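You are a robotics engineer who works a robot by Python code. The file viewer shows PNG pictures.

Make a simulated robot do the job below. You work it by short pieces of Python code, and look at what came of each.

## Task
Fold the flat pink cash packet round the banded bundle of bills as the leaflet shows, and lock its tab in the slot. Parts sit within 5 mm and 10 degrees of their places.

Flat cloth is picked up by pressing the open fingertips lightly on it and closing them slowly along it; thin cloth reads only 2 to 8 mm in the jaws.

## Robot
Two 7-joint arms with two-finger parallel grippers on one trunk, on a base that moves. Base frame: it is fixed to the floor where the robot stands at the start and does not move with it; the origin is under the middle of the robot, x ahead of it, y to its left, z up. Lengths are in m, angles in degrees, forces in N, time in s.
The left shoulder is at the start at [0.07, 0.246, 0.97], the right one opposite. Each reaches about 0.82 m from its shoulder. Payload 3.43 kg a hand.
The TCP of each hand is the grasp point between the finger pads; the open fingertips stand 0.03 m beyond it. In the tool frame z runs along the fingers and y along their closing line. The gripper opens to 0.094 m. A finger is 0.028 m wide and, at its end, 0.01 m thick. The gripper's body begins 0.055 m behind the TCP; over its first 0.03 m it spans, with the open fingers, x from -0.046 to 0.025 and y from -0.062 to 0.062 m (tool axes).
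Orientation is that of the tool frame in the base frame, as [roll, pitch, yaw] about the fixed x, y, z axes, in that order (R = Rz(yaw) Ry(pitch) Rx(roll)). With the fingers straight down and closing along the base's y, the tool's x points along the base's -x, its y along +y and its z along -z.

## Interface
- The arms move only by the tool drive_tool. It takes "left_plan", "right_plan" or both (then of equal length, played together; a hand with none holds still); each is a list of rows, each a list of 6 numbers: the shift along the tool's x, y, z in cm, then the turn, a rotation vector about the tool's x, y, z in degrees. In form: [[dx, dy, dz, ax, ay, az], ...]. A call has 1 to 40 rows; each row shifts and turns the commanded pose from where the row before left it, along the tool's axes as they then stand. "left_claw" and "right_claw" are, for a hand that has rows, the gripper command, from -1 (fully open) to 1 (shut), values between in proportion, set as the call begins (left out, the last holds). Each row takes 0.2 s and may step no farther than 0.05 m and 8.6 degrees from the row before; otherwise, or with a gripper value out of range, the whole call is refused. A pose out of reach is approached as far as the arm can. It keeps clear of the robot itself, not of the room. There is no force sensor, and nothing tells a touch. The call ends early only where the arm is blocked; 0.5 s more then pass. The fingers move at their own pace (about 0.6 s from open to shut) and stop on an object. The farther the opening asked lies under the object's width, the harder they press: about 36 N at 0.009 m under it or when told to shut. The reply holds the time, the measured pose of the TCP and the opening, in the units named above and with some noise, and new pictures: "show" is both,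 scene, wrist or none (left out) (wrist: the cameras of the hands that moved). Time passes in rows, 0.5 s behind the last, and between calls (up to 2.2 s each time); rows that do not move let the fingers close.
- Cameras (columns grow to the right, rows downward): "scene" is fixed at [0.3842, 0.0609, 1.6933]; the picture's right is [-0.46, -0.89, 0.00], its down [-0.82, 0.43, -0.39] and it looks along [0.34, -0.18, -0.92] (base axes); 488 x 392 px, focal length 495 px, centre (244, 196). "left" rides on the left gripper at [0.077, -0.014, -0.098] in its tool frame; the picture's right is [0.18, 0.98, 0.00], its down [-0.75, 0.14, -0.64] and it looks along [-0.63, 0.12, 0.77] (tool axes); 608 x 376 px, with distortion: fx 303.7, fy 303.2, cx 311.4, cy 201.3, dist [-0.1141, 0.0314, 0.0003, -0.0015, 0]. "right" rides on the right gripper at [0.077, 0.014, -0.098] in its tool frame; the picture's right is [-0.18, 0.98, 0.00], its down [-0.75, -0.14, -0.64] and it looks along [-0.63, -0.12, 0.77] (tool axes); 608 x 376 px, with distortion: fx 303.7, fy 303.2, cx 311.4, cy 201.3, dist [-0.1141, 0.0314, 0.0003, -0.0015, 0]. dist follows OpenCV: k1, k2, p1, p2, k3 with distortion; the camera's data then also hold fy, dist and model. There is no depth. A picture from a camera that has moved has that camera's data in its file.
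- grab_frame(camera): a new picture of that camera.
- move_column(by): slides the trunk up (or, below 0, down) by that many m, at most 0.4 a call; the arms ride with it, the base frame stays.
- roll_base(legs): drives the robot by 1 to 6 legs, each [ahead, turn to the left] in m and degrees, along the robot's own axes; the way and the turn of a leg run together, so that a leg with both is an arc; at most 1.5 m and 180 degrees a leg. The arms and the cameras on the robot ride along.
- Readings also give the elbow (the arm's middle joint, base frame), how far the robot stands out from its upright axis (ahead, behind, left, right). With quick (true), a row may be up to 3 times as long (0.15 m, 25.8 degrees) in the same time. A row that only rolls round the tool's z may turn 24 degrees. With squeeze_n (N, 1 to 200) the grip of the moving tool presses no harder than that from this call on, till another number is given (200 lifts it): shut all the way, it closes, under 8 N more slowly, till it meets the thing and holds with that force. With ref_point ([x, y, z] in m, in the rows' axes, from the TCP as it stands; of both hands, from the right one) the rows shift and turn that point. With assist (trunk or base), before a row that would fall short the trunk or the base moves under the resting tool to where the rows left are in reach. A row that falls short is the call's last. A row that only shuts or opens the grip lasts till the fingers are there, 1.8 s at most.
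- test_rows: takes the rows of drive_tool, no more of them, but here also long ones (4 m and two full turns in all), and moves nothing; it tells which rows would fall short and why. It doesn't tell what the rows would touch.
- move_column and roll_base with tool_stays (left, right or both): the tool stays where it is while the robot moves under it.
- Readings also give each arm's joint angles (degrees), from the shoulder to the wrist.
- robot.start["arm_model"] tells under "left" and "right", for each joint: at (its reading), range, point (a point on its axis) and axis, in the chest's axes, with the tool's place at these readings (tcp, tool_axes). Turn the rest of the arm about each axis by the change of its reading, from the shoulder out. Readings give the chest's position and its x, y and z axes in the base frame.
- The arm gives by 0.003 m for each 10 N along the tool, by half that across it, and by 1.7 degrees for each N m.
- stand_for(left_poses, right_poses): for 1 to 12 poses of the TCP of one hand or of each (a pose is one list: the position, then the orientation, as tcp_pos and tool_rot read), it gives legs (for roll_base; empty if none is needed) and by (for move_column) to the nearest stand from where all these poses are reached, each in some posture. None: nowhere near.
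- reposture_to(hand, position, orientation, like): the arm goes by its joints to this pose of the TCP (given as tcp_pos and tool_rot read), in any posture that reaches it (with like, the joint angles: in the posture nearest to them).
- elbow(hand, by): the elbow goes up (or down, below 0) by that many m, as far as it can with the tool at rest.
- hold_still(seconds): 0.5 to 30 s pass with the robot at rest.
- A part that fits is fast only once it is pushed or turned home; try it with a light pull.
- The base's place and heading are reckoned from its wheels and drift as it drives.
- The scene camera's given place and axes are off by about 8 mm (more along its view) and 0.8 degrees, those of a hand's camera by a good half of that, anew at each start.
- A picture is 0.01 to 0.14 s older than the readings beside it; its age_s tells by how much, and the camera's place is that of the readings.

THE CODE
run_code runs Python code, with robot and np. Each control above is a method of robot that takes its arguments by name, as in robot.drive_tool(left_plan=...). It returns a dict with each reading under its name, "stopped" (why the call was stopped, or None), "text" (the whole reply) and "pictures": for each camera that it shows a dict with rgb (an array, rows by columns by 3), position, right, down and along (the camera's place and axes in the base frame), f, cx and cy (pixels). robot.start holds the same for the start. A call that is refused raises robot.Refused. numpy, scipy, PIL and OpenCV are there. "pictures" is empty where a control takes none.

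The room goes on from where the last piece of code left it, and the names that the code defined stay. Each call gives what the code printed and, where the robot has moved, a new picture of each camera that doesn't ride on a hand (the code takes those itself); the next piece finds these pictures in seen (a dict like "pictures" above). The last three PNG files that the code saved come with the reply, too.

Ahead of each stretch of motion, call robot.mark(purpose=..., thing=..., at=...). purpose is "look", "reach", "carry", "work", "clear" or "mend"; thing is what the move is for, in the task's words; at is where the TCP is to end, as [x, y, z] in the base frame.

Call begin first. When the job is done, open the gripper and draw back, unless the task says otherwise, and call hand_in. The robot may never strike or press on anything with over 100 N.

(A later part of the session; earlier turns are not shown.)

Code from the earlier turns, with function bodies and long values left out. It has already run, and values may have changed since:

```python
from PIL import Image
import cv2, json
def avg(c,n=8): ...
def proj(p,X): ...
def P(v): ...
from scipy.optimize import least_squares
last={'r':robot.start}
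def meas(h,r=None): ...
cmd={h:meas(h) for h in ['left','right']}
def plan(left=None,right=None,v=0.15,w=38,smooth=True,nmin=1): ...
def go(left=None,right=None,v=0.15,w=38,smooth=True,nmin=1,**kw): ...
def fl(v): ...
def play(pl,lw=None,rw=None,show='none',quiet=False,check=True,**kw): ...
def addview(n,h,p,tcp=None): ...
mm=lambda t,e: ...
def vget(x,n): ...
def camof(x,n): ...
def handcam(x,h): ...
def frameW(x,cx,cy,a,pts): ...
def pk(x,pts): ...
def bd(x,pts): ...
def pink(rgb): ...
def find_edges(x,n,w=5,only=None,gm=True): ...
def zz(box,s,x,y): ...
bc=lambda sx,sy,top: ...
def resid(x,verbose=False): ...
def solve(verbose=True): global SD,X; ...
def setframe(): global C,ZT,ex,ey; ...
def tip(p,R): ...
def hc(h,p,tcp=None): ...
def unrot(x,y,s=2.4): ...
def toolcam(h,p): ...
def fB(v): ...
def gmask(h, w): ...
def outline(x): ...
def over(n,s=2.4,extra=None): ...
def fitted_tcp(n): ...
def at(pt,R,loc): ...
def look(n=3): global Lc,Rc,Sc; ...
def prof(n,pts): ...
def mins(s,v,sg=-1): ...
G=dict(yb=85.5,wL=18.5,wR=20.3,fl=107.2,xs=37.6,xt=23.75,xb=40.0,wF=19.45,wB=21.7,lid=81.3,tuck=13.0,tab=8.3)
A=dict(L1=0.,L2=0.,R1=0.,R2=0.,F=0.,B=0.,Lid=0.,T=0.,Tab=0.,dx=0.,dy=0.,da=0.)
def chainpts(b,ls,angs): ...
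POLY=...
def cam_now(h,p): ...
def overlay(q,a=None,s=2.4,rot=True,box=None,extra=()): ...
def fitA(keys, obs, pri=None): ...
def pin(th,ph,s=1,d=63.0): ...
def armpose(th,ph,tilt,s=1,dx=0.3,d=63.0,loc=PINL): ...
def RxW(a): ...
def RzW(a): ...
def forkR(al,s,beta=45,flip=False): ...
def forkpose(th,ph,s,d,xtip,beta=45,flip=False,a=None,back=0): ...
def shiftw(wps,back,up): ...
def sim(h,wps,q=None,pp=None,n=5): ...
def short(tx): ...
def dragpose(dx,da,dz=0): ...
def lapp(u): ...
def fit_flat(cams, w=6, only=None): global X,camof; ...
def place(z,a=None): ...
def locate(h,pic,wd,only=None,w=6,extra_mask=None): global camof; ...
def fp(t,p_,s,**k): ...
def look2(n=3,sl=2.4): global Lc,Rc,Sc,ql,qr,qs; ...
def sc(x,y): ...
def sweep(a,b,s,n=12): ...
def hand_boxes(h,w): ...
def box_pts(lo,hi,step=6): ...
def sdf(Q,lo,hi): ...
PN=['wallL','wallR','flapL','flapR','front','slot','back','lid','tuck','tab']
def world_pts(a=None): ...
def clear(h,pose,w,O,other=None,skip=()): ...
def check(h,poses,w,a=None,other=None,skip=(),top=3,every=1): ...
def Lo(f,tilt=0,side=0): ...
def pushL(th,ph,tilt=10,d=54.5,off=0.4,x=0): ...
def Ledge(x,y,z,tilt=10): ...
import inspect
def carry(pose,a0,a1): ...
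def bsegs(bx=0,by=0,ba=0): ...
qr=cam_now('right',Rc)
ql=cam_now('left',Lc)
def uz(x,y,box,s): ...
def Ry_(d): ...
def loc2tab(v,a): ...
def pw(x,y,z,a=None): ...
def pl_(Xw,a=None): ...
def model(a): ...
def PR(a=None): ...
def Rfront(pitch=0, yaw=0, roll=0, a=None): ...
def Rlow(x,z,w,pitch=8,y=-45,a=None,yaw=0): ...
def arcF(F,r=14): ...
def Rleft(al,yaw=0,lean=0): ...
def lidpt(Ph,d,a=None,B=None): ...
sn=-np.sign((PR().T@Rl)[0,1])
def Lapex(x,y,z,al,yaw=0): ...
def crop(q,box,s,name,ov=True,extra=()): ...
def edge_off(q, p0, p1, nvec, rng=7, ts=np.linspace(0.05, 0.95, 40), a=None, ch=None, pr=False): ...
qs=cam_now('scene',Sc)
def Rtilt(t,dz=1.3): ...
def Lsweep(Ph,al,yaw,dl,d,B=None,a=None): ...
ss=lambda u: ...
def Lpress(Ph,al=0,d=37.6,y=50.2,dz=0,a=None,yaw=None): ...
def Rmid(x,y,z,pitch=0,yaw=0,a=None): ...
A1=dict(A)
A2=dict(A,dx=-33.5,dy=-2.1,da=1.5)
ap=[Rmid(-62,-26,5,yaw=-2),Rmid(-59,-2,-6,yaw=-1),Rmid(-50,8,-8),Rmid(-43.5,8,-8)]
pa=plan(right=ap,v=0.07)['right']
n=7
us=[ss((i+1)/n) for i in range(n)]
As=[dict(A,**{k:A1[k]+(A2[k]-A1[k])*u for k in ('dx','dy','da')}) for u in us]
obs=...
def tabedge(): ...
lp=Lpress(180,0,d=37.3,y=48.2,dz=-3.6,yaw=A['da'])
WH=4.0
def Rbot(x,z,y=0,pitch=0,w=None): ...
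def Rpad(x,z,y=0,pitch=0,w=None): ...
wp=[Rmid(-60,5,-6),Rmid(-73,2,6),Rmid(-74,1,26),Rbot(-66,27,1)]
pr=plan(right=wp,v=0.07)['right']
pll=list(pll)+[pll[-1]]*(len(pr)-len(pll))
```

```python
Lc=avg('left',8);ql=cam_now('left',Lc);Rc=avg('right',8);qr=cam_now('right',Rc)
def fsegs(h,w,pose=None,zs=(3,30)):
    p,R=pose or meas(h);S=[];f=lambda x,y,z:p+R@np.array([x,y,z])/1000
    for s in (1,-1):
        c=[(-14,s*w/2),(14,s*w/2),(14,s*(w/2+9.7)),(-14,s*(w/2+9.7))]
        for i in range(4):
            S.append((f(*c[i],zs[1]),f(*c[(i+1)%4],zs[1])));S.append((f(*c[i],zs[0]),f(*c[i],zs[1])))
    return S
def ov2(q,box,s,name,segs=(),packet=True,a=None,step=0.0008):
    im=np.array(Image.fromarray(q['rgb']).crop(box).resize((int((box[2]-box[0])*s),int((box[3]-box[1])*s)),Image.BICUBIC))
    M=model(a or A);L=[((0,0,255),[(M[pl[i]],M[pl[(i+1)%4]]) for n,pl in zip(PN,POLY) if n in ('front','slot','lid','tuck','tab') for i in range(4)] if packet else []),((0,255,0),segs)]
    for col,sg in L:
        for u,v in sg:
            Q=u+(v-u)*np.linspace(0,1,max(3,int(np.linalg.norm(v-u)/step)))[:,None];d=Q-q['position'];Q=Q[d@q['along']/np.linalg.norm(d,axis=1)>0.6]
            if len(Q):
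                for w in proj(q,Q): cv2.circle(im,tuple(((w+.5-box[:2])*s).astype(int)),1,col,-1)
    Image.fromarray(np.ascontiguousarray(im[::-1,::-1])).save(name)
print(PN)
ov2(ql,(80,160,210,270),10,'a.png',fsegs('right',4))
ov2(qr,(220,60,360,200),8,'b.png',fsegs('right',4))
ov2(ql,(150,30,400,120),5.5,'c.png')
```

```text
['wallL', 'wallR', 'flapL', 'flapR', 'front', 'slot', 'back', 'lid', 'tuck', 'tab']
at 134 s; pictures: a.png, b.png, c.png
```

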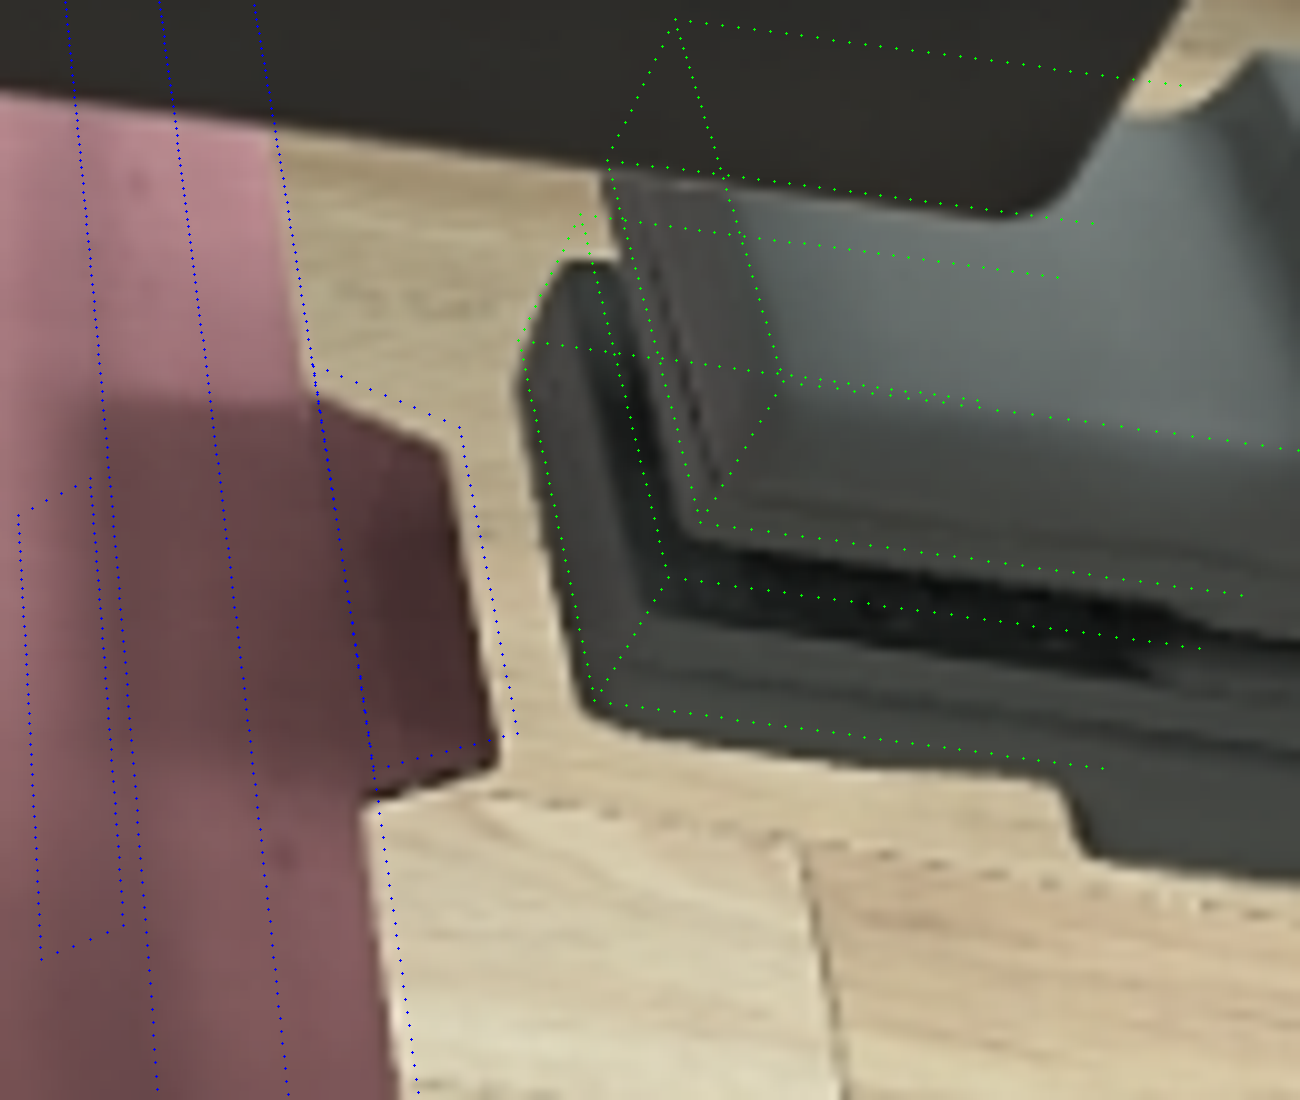

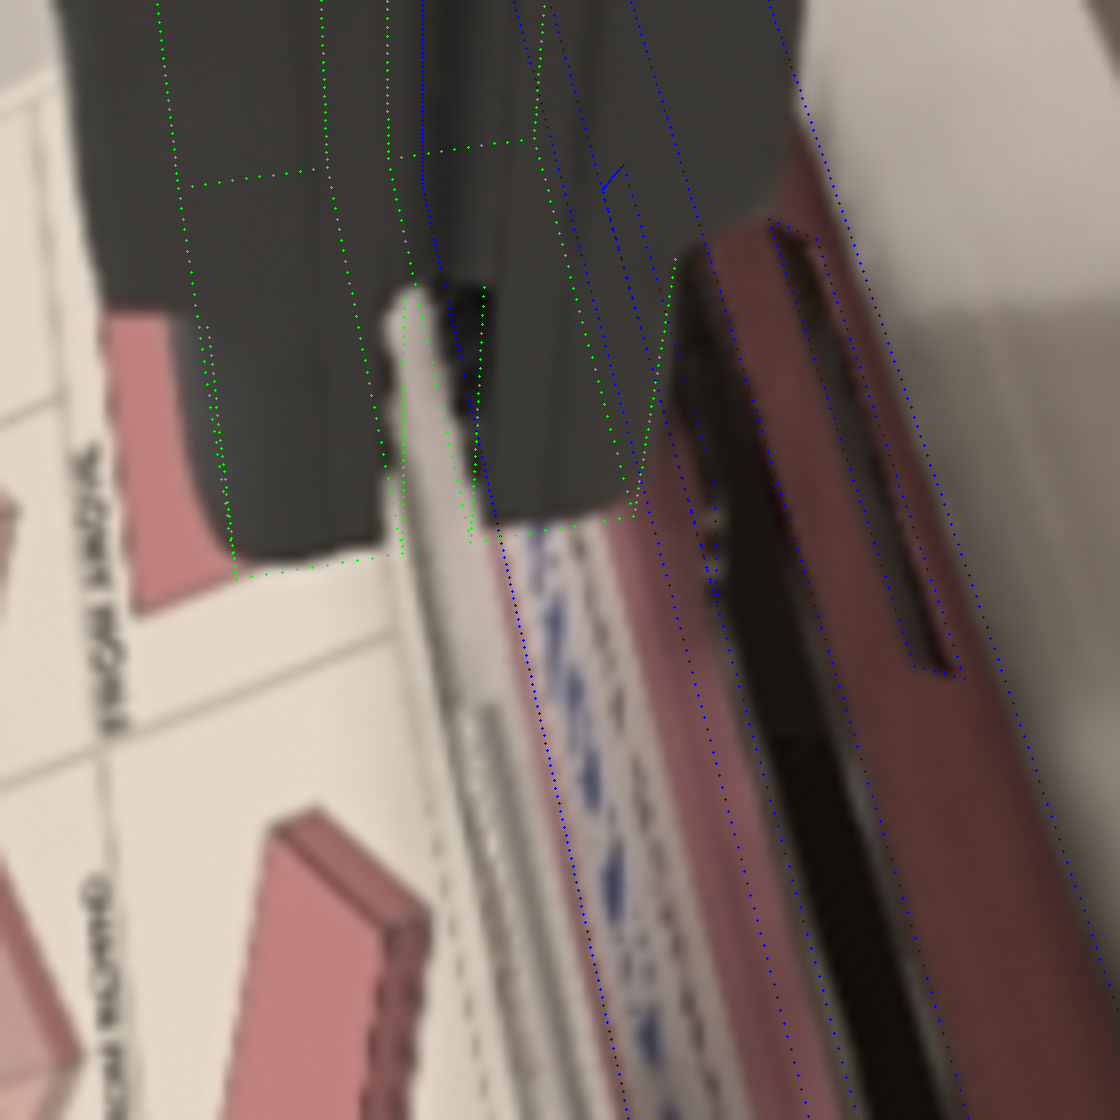

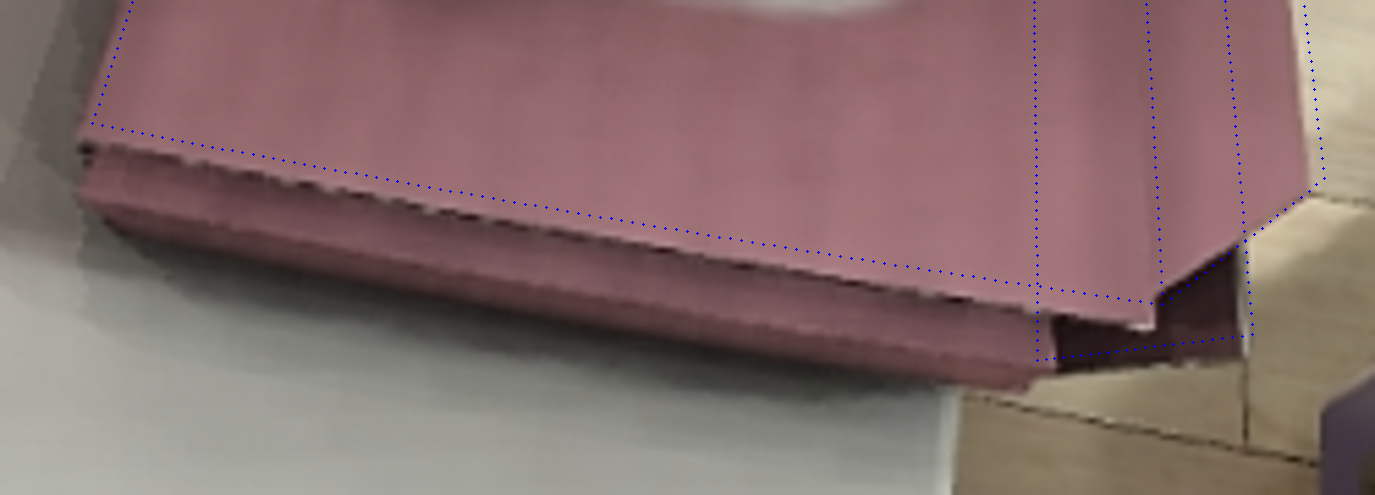

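```python
WH=7.0
bx,bz=0.8,-0.3
wp=[Rbot(x+bx,z+bz,0.8) for x,z in [(-62.3,25),(-61.6,22.4),(-61.2,19.6),(-59.9,17.4)]]
robot.mark(purpose='work',thing='tab of the cash packet',at=list(map(float,wp[-1][0])))
go(right=wp,v=0.014,rw=WH/1000,squeeze_n=200)
A.update(Tab=55)
def look3(n=4,br=(220,60,360,200),bl=(80,150,230,270),w=None):
    global Lc,Rc,ql,qr
    Lc=avg('left',n);ql=cam_now('left',Lc);Rc=avg('right',n);qr=cam_now('right',Rc)
    ov2(ql,bl,8,'a.png',fsegs('right',w or WH),step=0.0015);ov2(qr,br,7,'b.png',step=0.0015)
    Image.fromarray(qr['rgb']).rotate(180).resize((1216,752),Image.BICUBIC).save('c.png')
    for h in ('left','right'):
        p,R=meas(h);print(h,'tip',pl_(p+R[:,2]*0.03).round(1),'cmd',pl_(cmd[h][0]+cmd[h][1][:,2]*0.03).round(1))
look3()
```

```text
t 135.6 stopped None
  right P [-121.9   -6.7   28.5] err mm [-1.8 -0.8 -1.8] deg [-0.4 -0.5  0.1] w 0.0061 q [109.2, -7.0, 42.9, 111.9, -124.9, -121.7, -85.6]
left tip [10.1 49.8 22.9] cmd [ 9.9 48.2 18.9]
right tip [-60.9   0.2  28.8] cmd [-59.1   0.8  30.3]
at 136 s; pictures: scene, a.png, b.png, c.png
```

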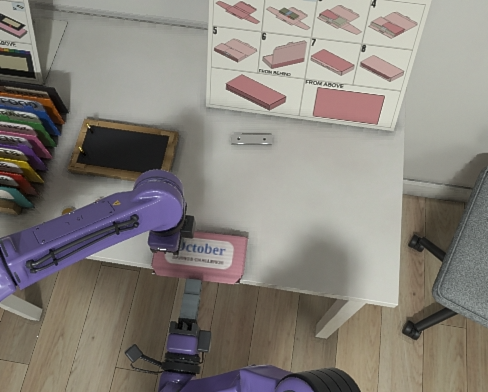

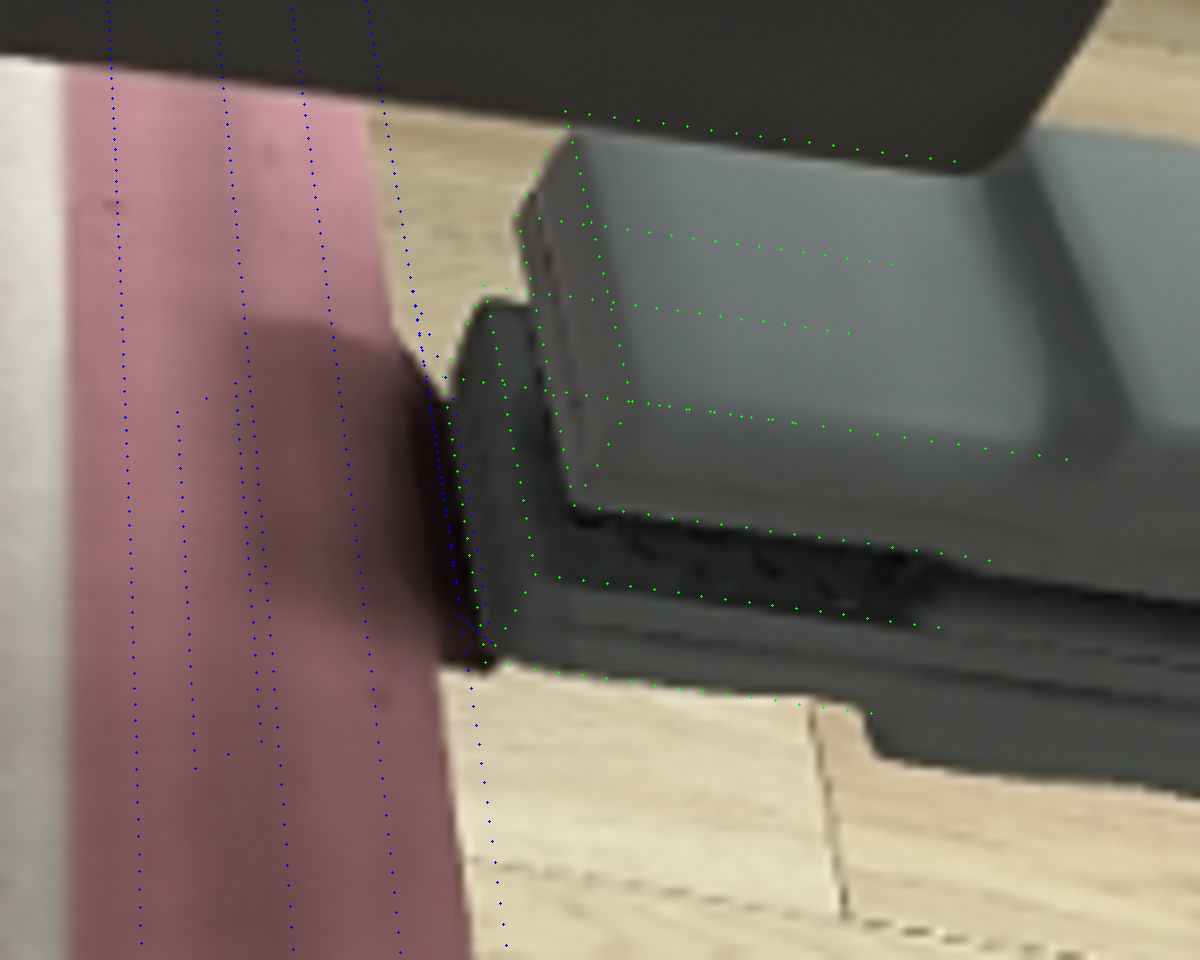

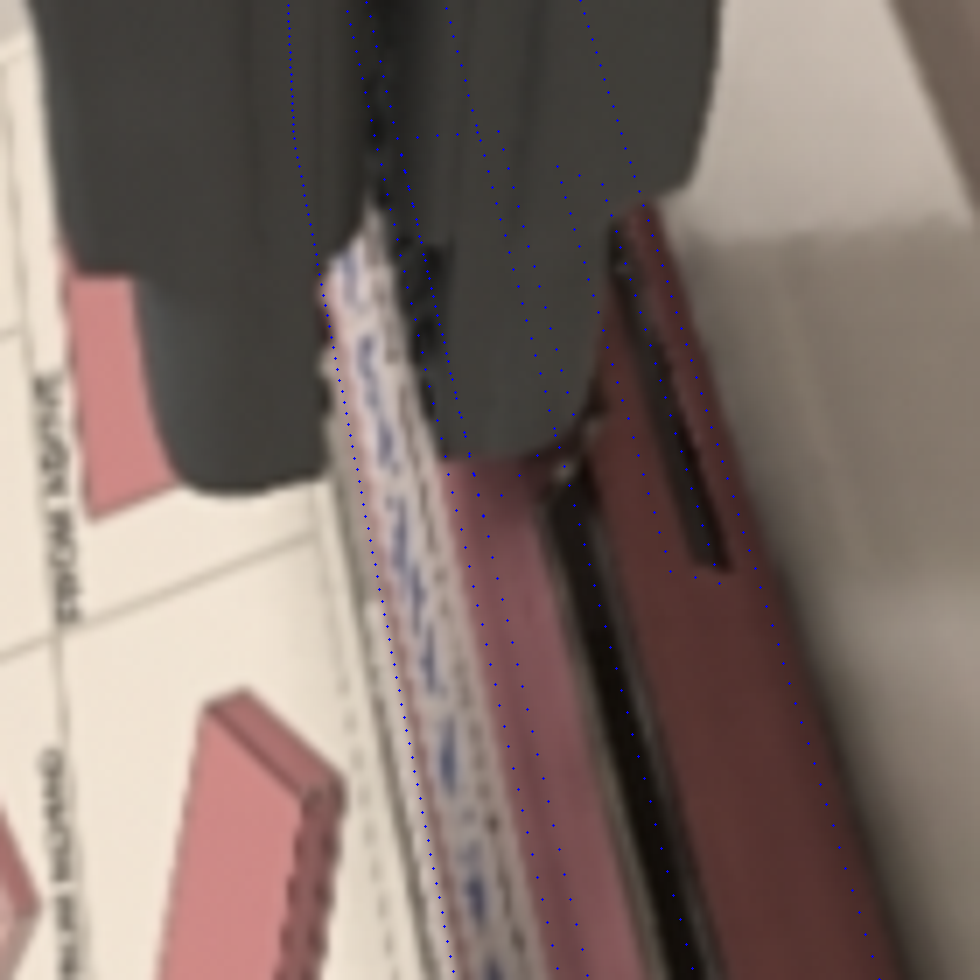

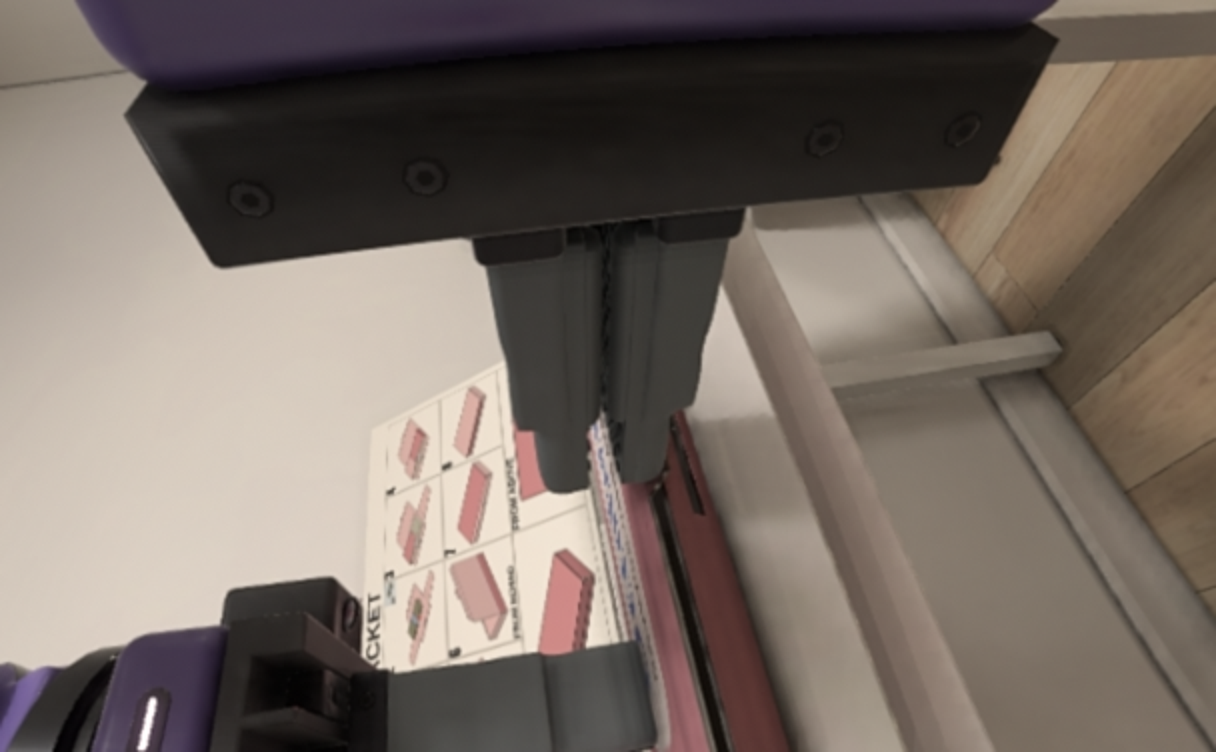

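```python
def shifted(q,d): q=dict(q);q['position']=q['position']+PR()@(np.array(d)/1000);return q
a_flat=dict(A,T=0,Tab=0);M=model(a_flat)
b1=(80,160,210,270);b2=(150,30,400,120)
o=[('T0l',uz(360,803,b1,10)),('T1l',uz(499,768,b1,10)),('T1r',uz(446,453,b1,10)),('T0r',uz(305,394,b1,10)),('B1l',uz(78,143,b2,5.5)),('B2l',uz(1155,328,b2,5.5)),('B3l',uz(1312,196,b2,5.5))]
s=least_squares(lambda d:np.r_[np.concatenate([proj(shifted(ql,d),M[n])[0]-uv for n,uv in o]),d/3],[0,0,0.]);dL=s.x;print(dL,s.fun.round(1))
qL=shifted(ql,dL);b3=(80,150,230,270);b4=(220,60,360,200)
obs=[(qL,'T0l',uz(440,664,b3,8)),(qL,'T1l',uz(497,668,b3,8)),(qL,'T0r',uz(393,330,b3,8)),(qL,('T0l','B3l'),uz(470,955,b3,8)),
 (qr,('T0l','B3l'),uz(652,975,b4,7)),(qr,'T0l',uz(543,508,b4,7)),(qr,('F3l','F3r'),uz(718,975,b4,7)),(qr,('F3l','F3r'),uz(590,520,b4,7))]
fitA(['T','Tab','F'],obs)
ov2(qL,b3,8,'a.png',step=0.001);ov2(qr,(235,90,310,180),12,'b.png',step=0.001)
```

```text
[-0.7311 -1.3808  0.9945] [ 0.   0.3 -0.6  0.5 -0.2 -0.1  0.3  0.4 -0.6 -0.   0.9  0.1 -0.2 -0.8 -0.2 -0.5  0.3]
{'T': (14.3, 1.2), 'Tab': (17.8, 5.0), 'F': (44.6, 1.3)} [ 1.7 -0.6 -0.5 -0.9  1.2 -1.5  1.   1.3  1.9 -0.4 -0.6  0.6]
at 136 s; pictures: a.png, b.png
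```

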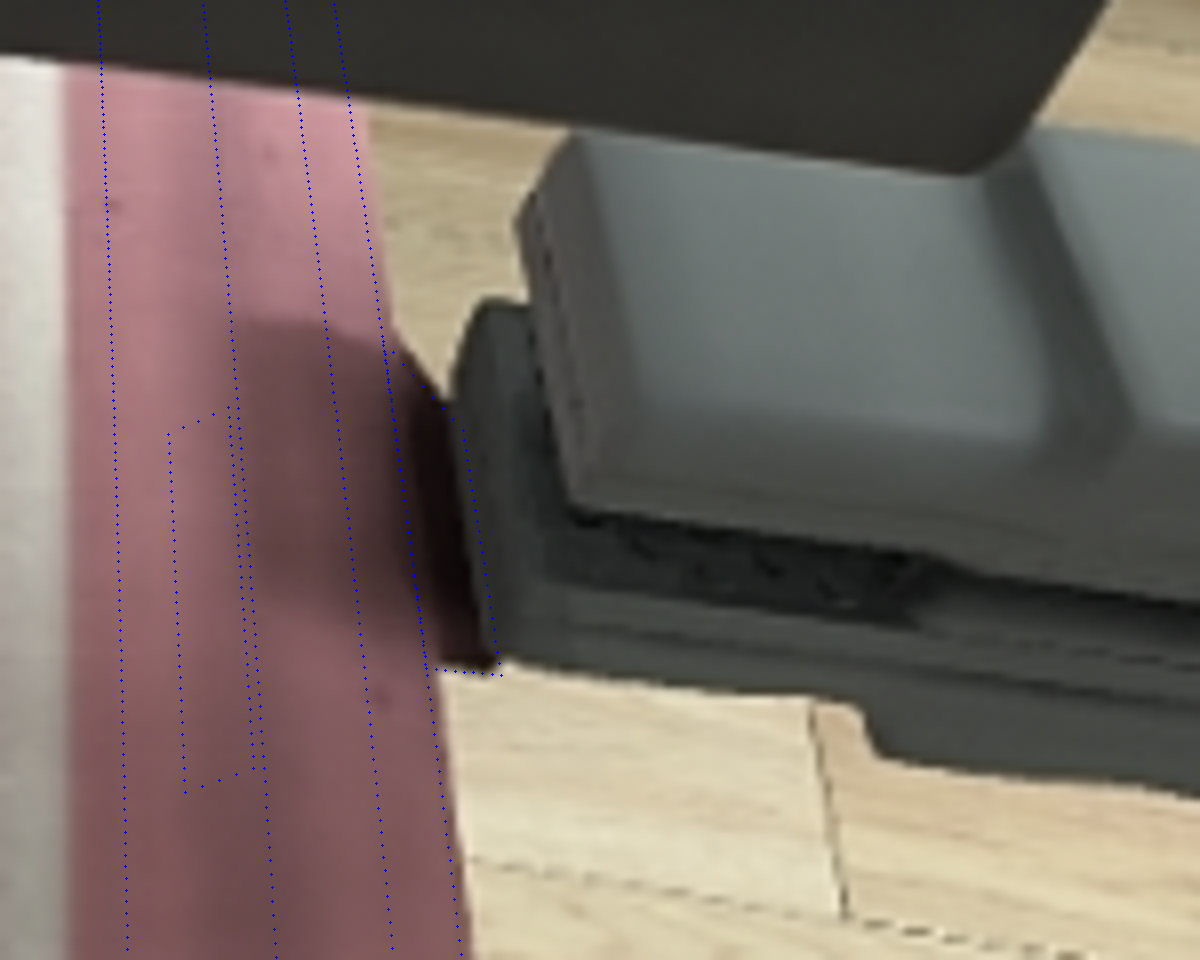

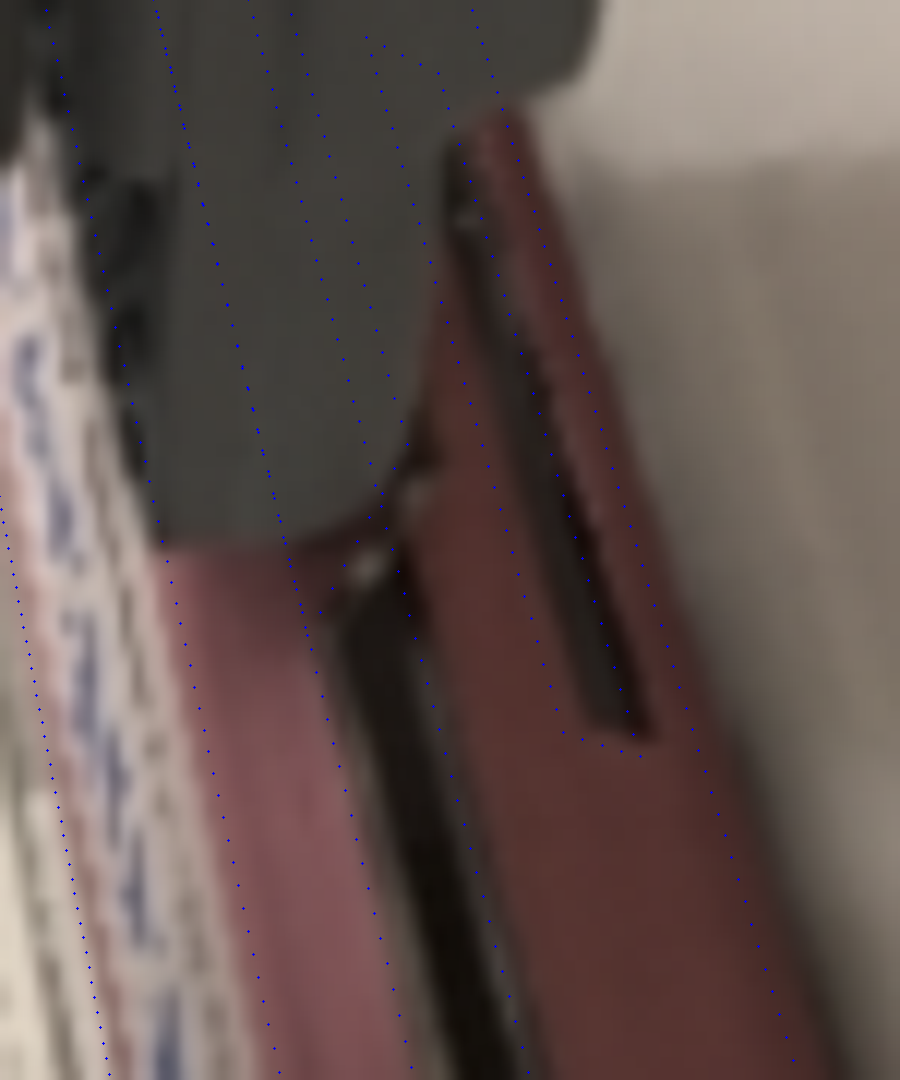

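```python
WH=6.1
bx,bz=1.8,0.5
wp=[Rbot(x+bx,z+bz,0.8) for x,z in [(-59.9,15.2),(-58.5,13.8),(-58.1,10.5),(-57.9,6.8)]]
robot.mark(purpose='work',thing='tab of the cash packet',at=list(map(float,wp[-1][0])))
go(right=wp,v=0.014)
A.update(Tab=75,T=8)
def look3(n=4,br=(235,80,335,180),bl=(80,150,230,270),w=None):
    global Lc,Rc,ql,qr,qL
    Lc=avg('left',n);ql=cam_now('left',Lc);Rc=avg('right',n);qr=cam_now('right',Rc);qL=shifted(ql,dL)
    ov2(qL,bl,8,'a.png',fsegs('right',w or WH),step=0.0015);ov2(qr,br,10,'b.png',step=0.0015)
    Image.fromarray(qr['rgb']).rotate(180).resize((1216,752),Image.BICUBIC).save('c.png')
    for h in ('left','right'):
        p,R=meas(h);print(h,'tip',pl_(p+R[:,2]*0.03).round(1),'cmd',pl_(cmd[h][0]+cmd[h][1][:,2]*0.03).round(1))
look3()
```

```text
t 137.1 stopped None
  right P [-118.8   -5.6   20.1] err mm [-1.7  0.2  0.1] deg [-0.4 -0.4  0.1] w 0.0062 q [106.6, -7.5, 42.0, 109.8, -126.5, -121.6, -85.6]
left tip [10.1 49.8 22.9] cmd [ 9.9 48.2 18.9]
right tip [-57.8   1.2  20.3] cmd [-56.1   0.8  20.1]
at 137 s; pictures: scene, a.png, b.png, c.png
```

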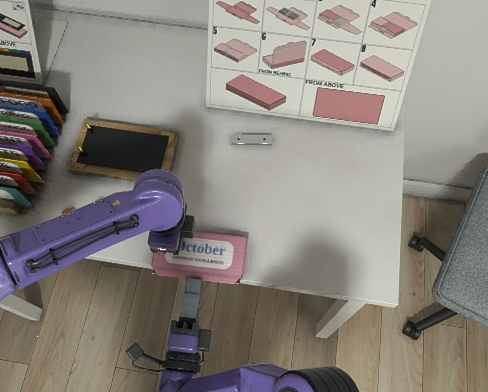

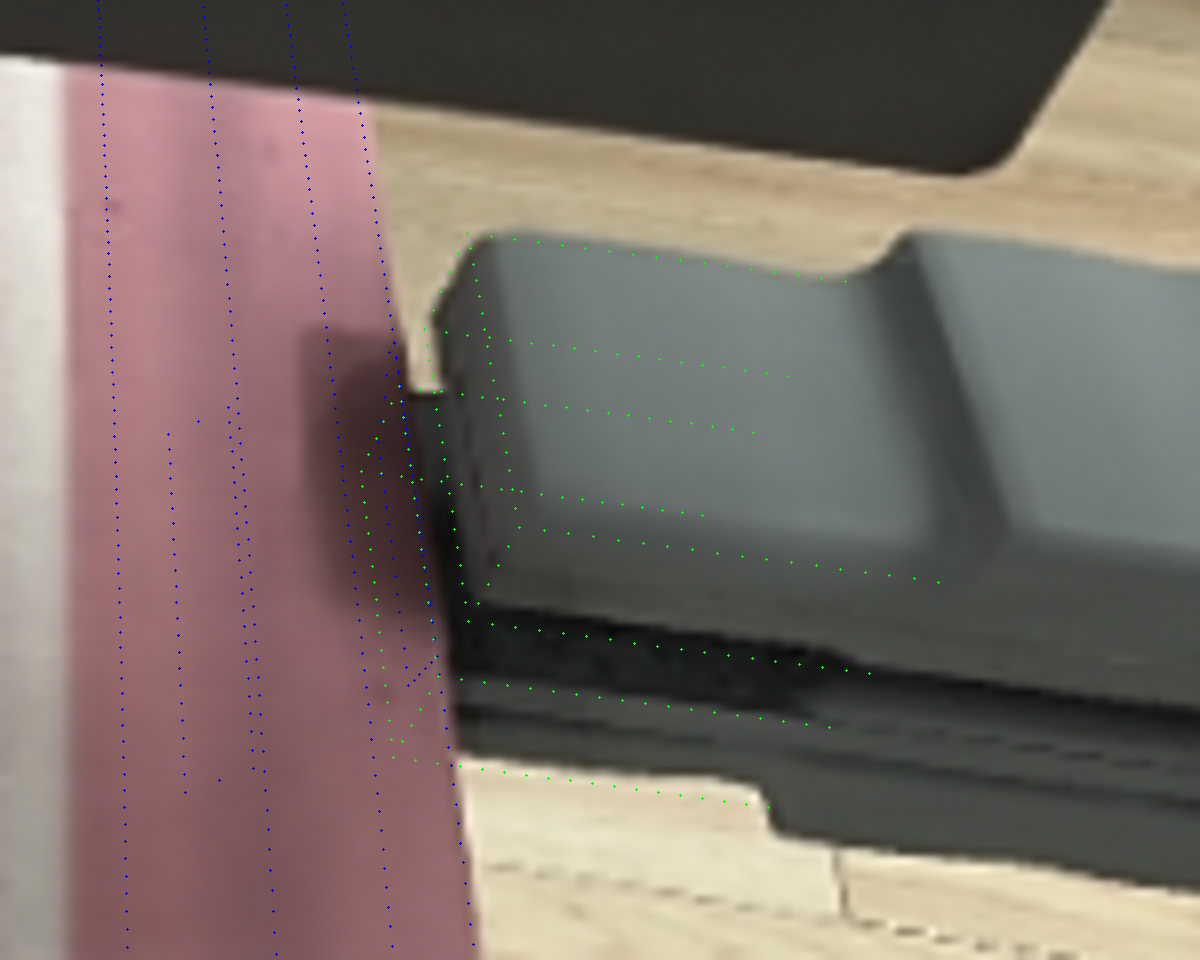

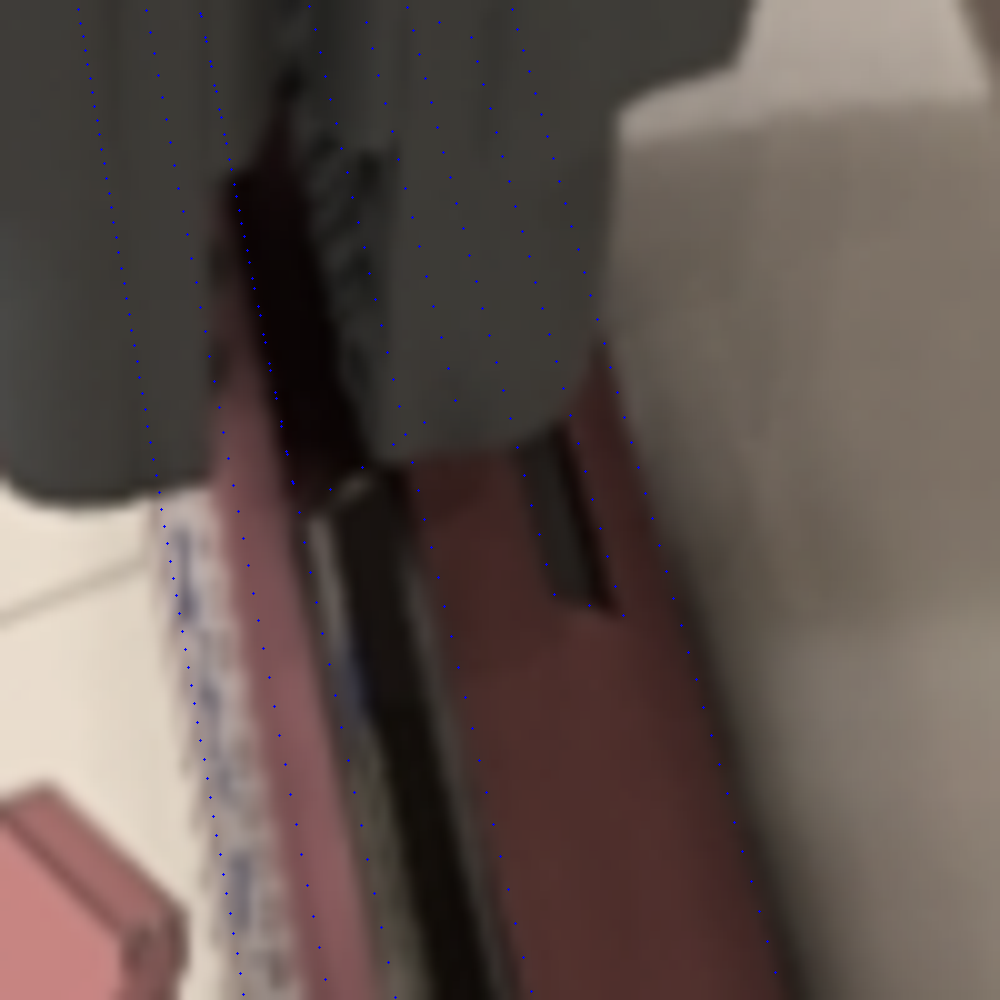

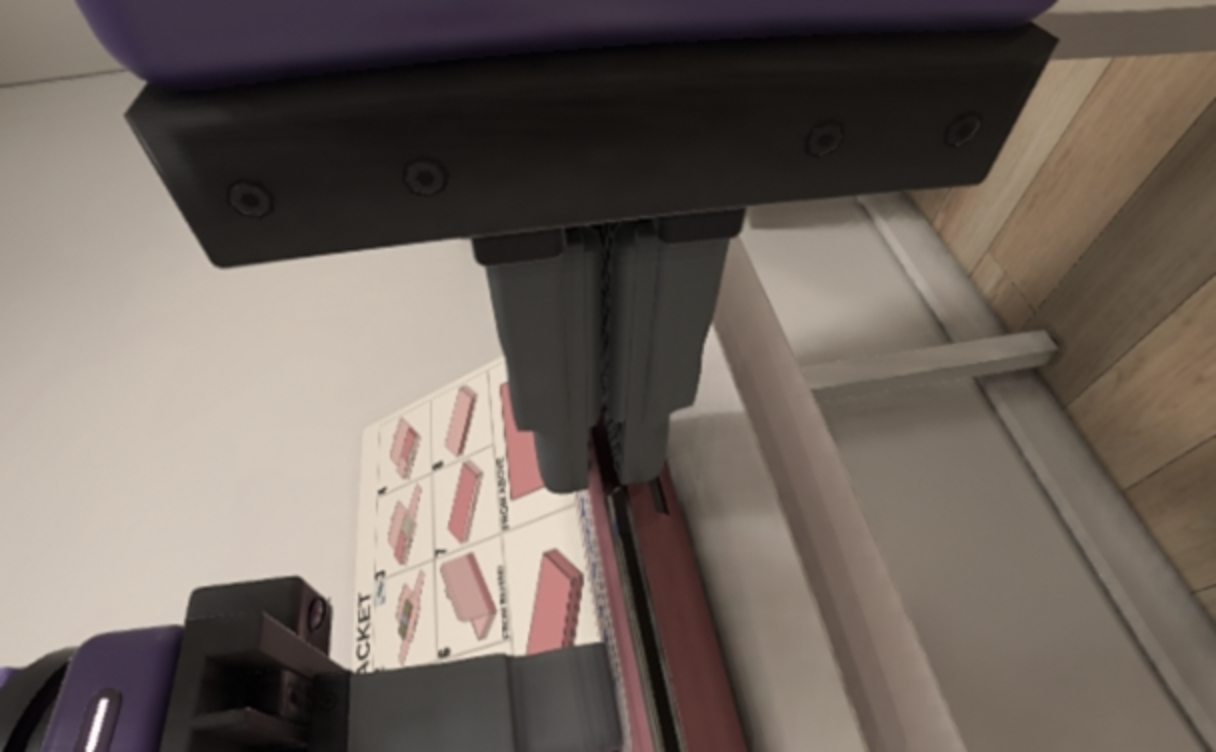

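```python
wp=[Rmid(x+1.8,0.8,z) for x,z in [(-55.5,20.2),(-52.5,21.0),(-49.5,21.7),(-46.8,22.0)]]
robot.mark(purpose='work',thing='tab of the cash packet',at=list(map(float,wp[-1][0])))
go(right=wp,v=0.014)
A.update(Tab=155,T=0,F=68)
look3()
```

```text
t 138.9 stopped None
  right P [-108.5   -5.6   21.9] err mm [-2.5 -0.6 -0.1] deg [-0.2 -0.3  0.2] w 0.0062 q [107.6, -7.9, 41.3, 108.3, -127.5, -118.3, -86.7]
left tip [10.3 49.9 22.9] cmd [ 9.9 48.2 18.9]
right tip [-47.5   0.5  22.1] cmd [-45.    0.8  22. ]
at 139 s; pictures: scene, a.png, b.png, c.png
```

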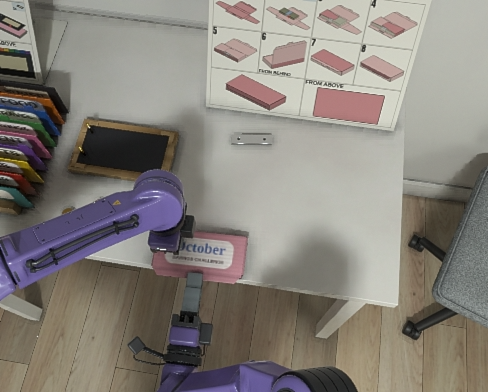

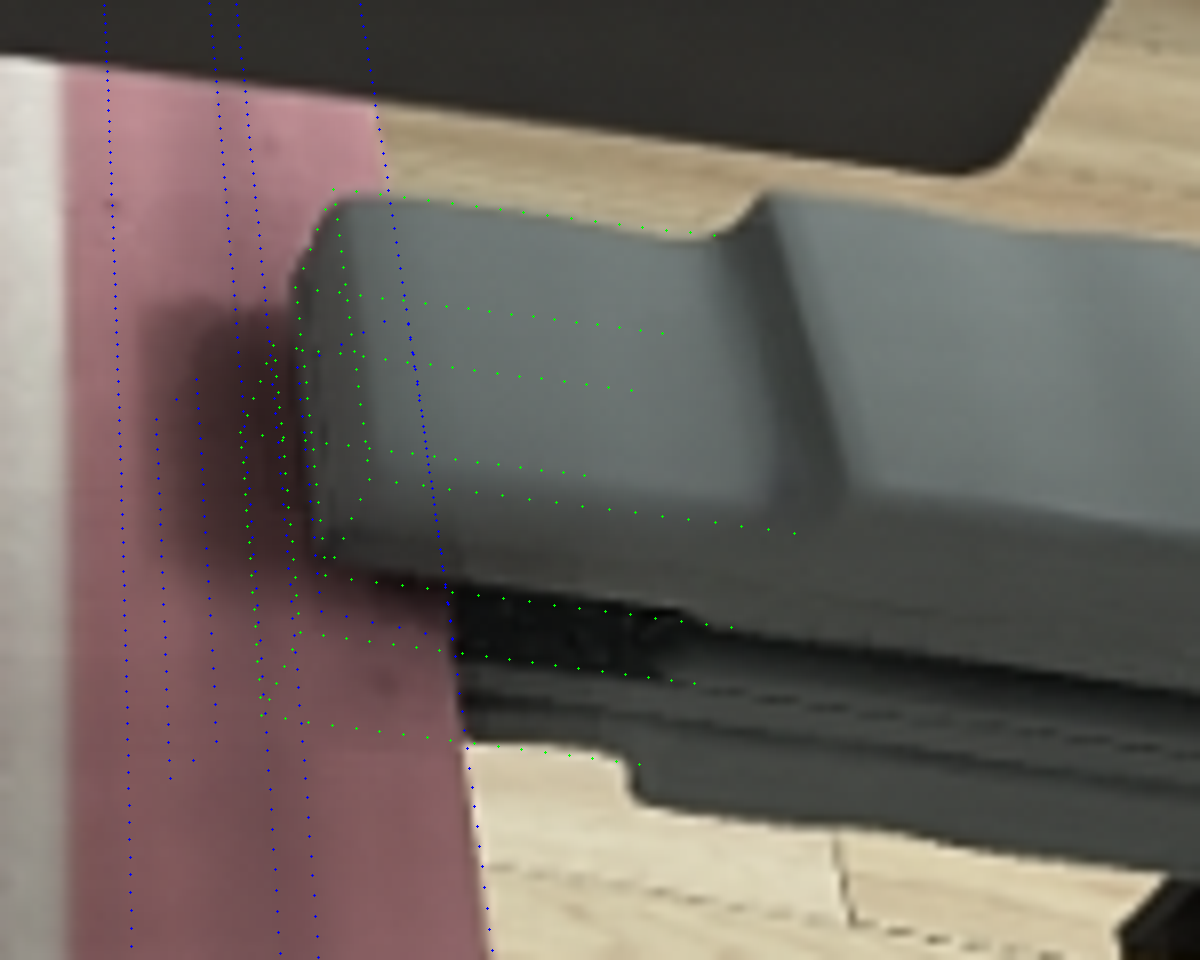

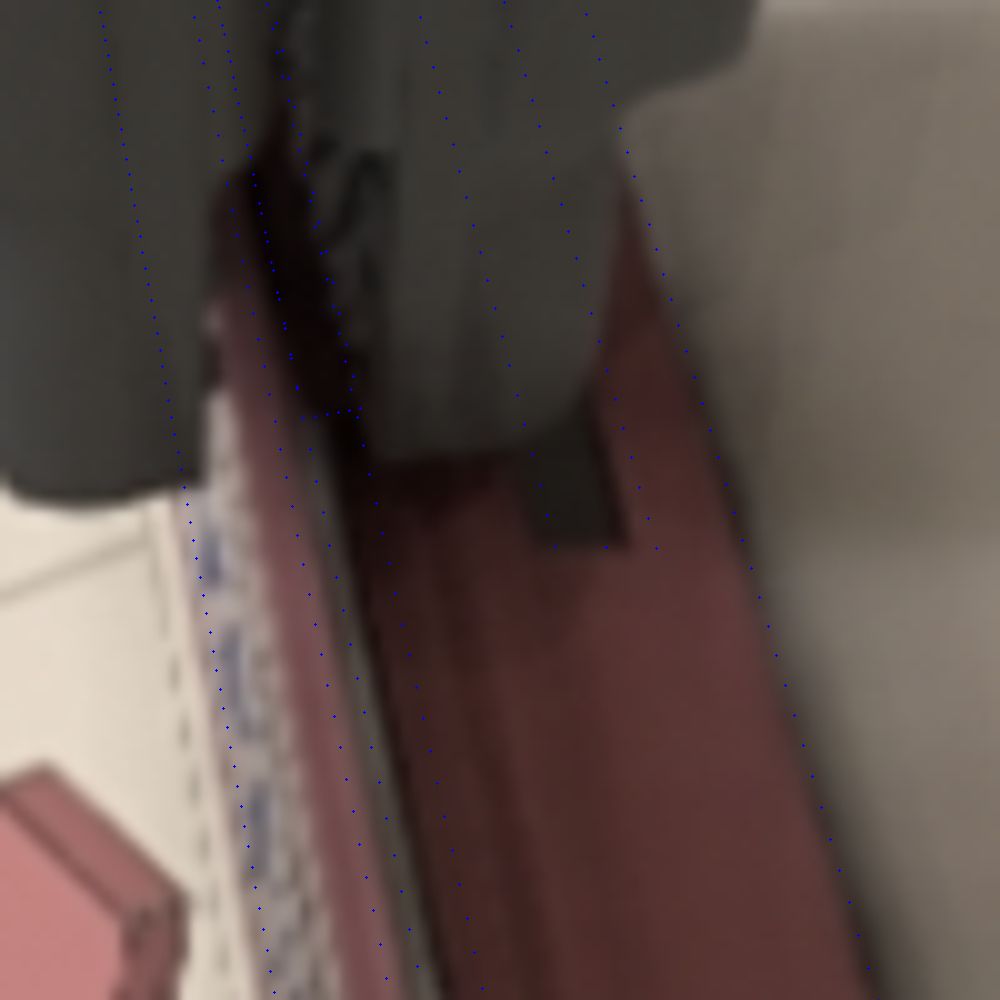

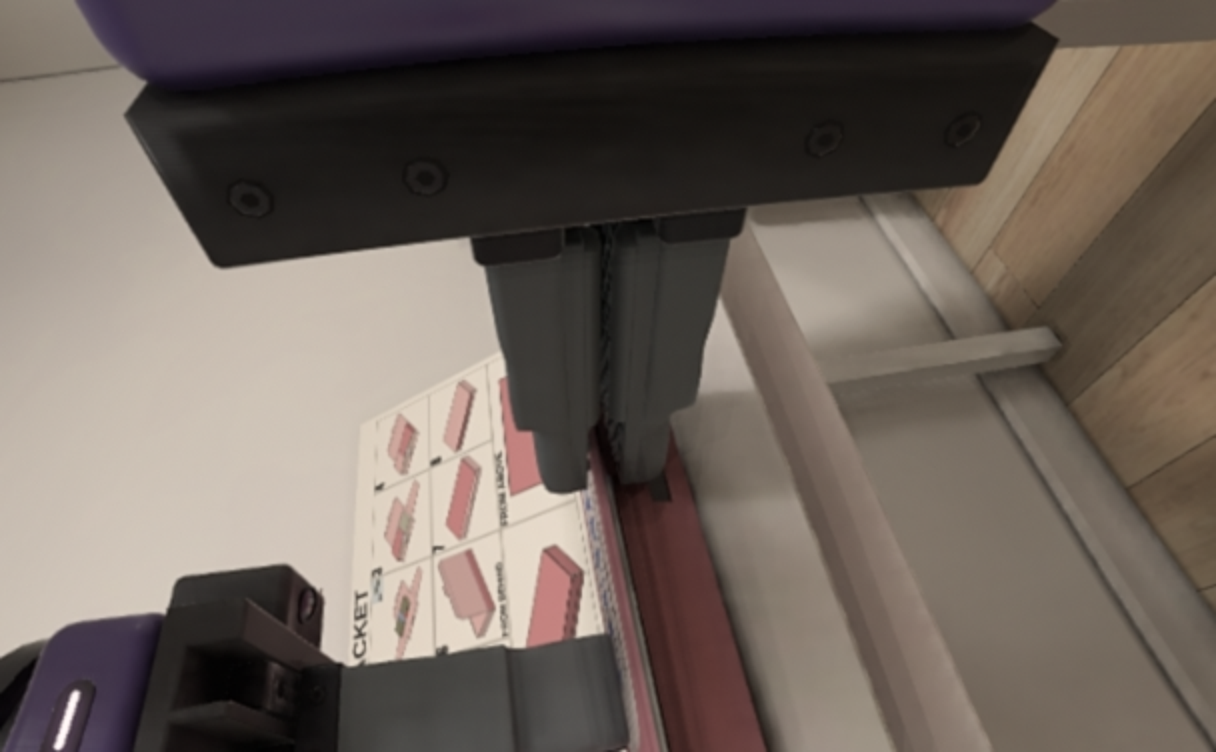

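```python
WL=47.0
def Lfold(lam,dz,xf=-4.5,w=None,y=48.2): return at(pw(xf,y,22.5+dz),Rleft(0,0,lam),(0,-sn*(w or WL)/2,30))
g=Rmid(-45.0,0.8,21.7)
p,R=cmd['left']
robot.mark(purpose='work',thing='tab of the cash packet',at=list(map(float,g[0])))
play({'right':[g]*5,'left':[(p,R)]*3+[(p+[0,0,0.004],R),(p+[0,0,0.010],R)]},rw=0.0025,squeeze_n=12)
WH=last['r']['right_width']*1000
A.update(Tab=170,T=0)
lw_=[Lfold(-2,6,xf=2),Lfold(-3,3),Lfold(-3,-3.0)]
pll=plan(left=lw_,v=0.06)['left'];check('left',pll,WL/1000,top=3,other=('right',g,0.003))
look2()
```

```text
t 140.8 stopped None
  right P [-108.7   -7.9   20.2] err mm [-2.7 -2.9 -1.5] deg [-0.3 -0.4  0.2] w 0.0024 q [107.7, -7.8, 41.2, 108.5, -127.5, -118.5, -86.5]
  left P [-24.7  46.4  60.2] err mm [-0.  -1.9  1.3] deg [ 0.  -0.3 -0.1] w 0.0001 q [110.7, 17.6, 62.2, 71.1, -36.6, -92.4, -10.9]
0 [ 4. 48. 29.] [('back', 'tip+', 6.8), ('lid', 'tip+', 6.8), ('flapL', 'tip+', 10.7)]
1 [-7. 48. 29.] [('lid', 'tip+', 6.6), ('tuck', 'tip-', 8.7), ('flapL', 'tip+', 10.5)]
2 [-18.  48.  29.] [('lid', 'tip+', 6.2), ('tuck', 'tip-', 8.0), ('flapL', 'tip+', 10.1)]
3 [-28.  48.  26.] [('lid', 'tip+', 2.3), ('tuck', 'tip-', 5.3), ('flapL', 'tip+', 6.2)]
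4 [-28.  48.  21.] [('lid', 'tip+', -2.8), ('tuck', 'tip-', -0.1), ('flapL', 'tip+', 0.8)]
at 141 s; pictures: scene, a.png, b.png, c.png
```

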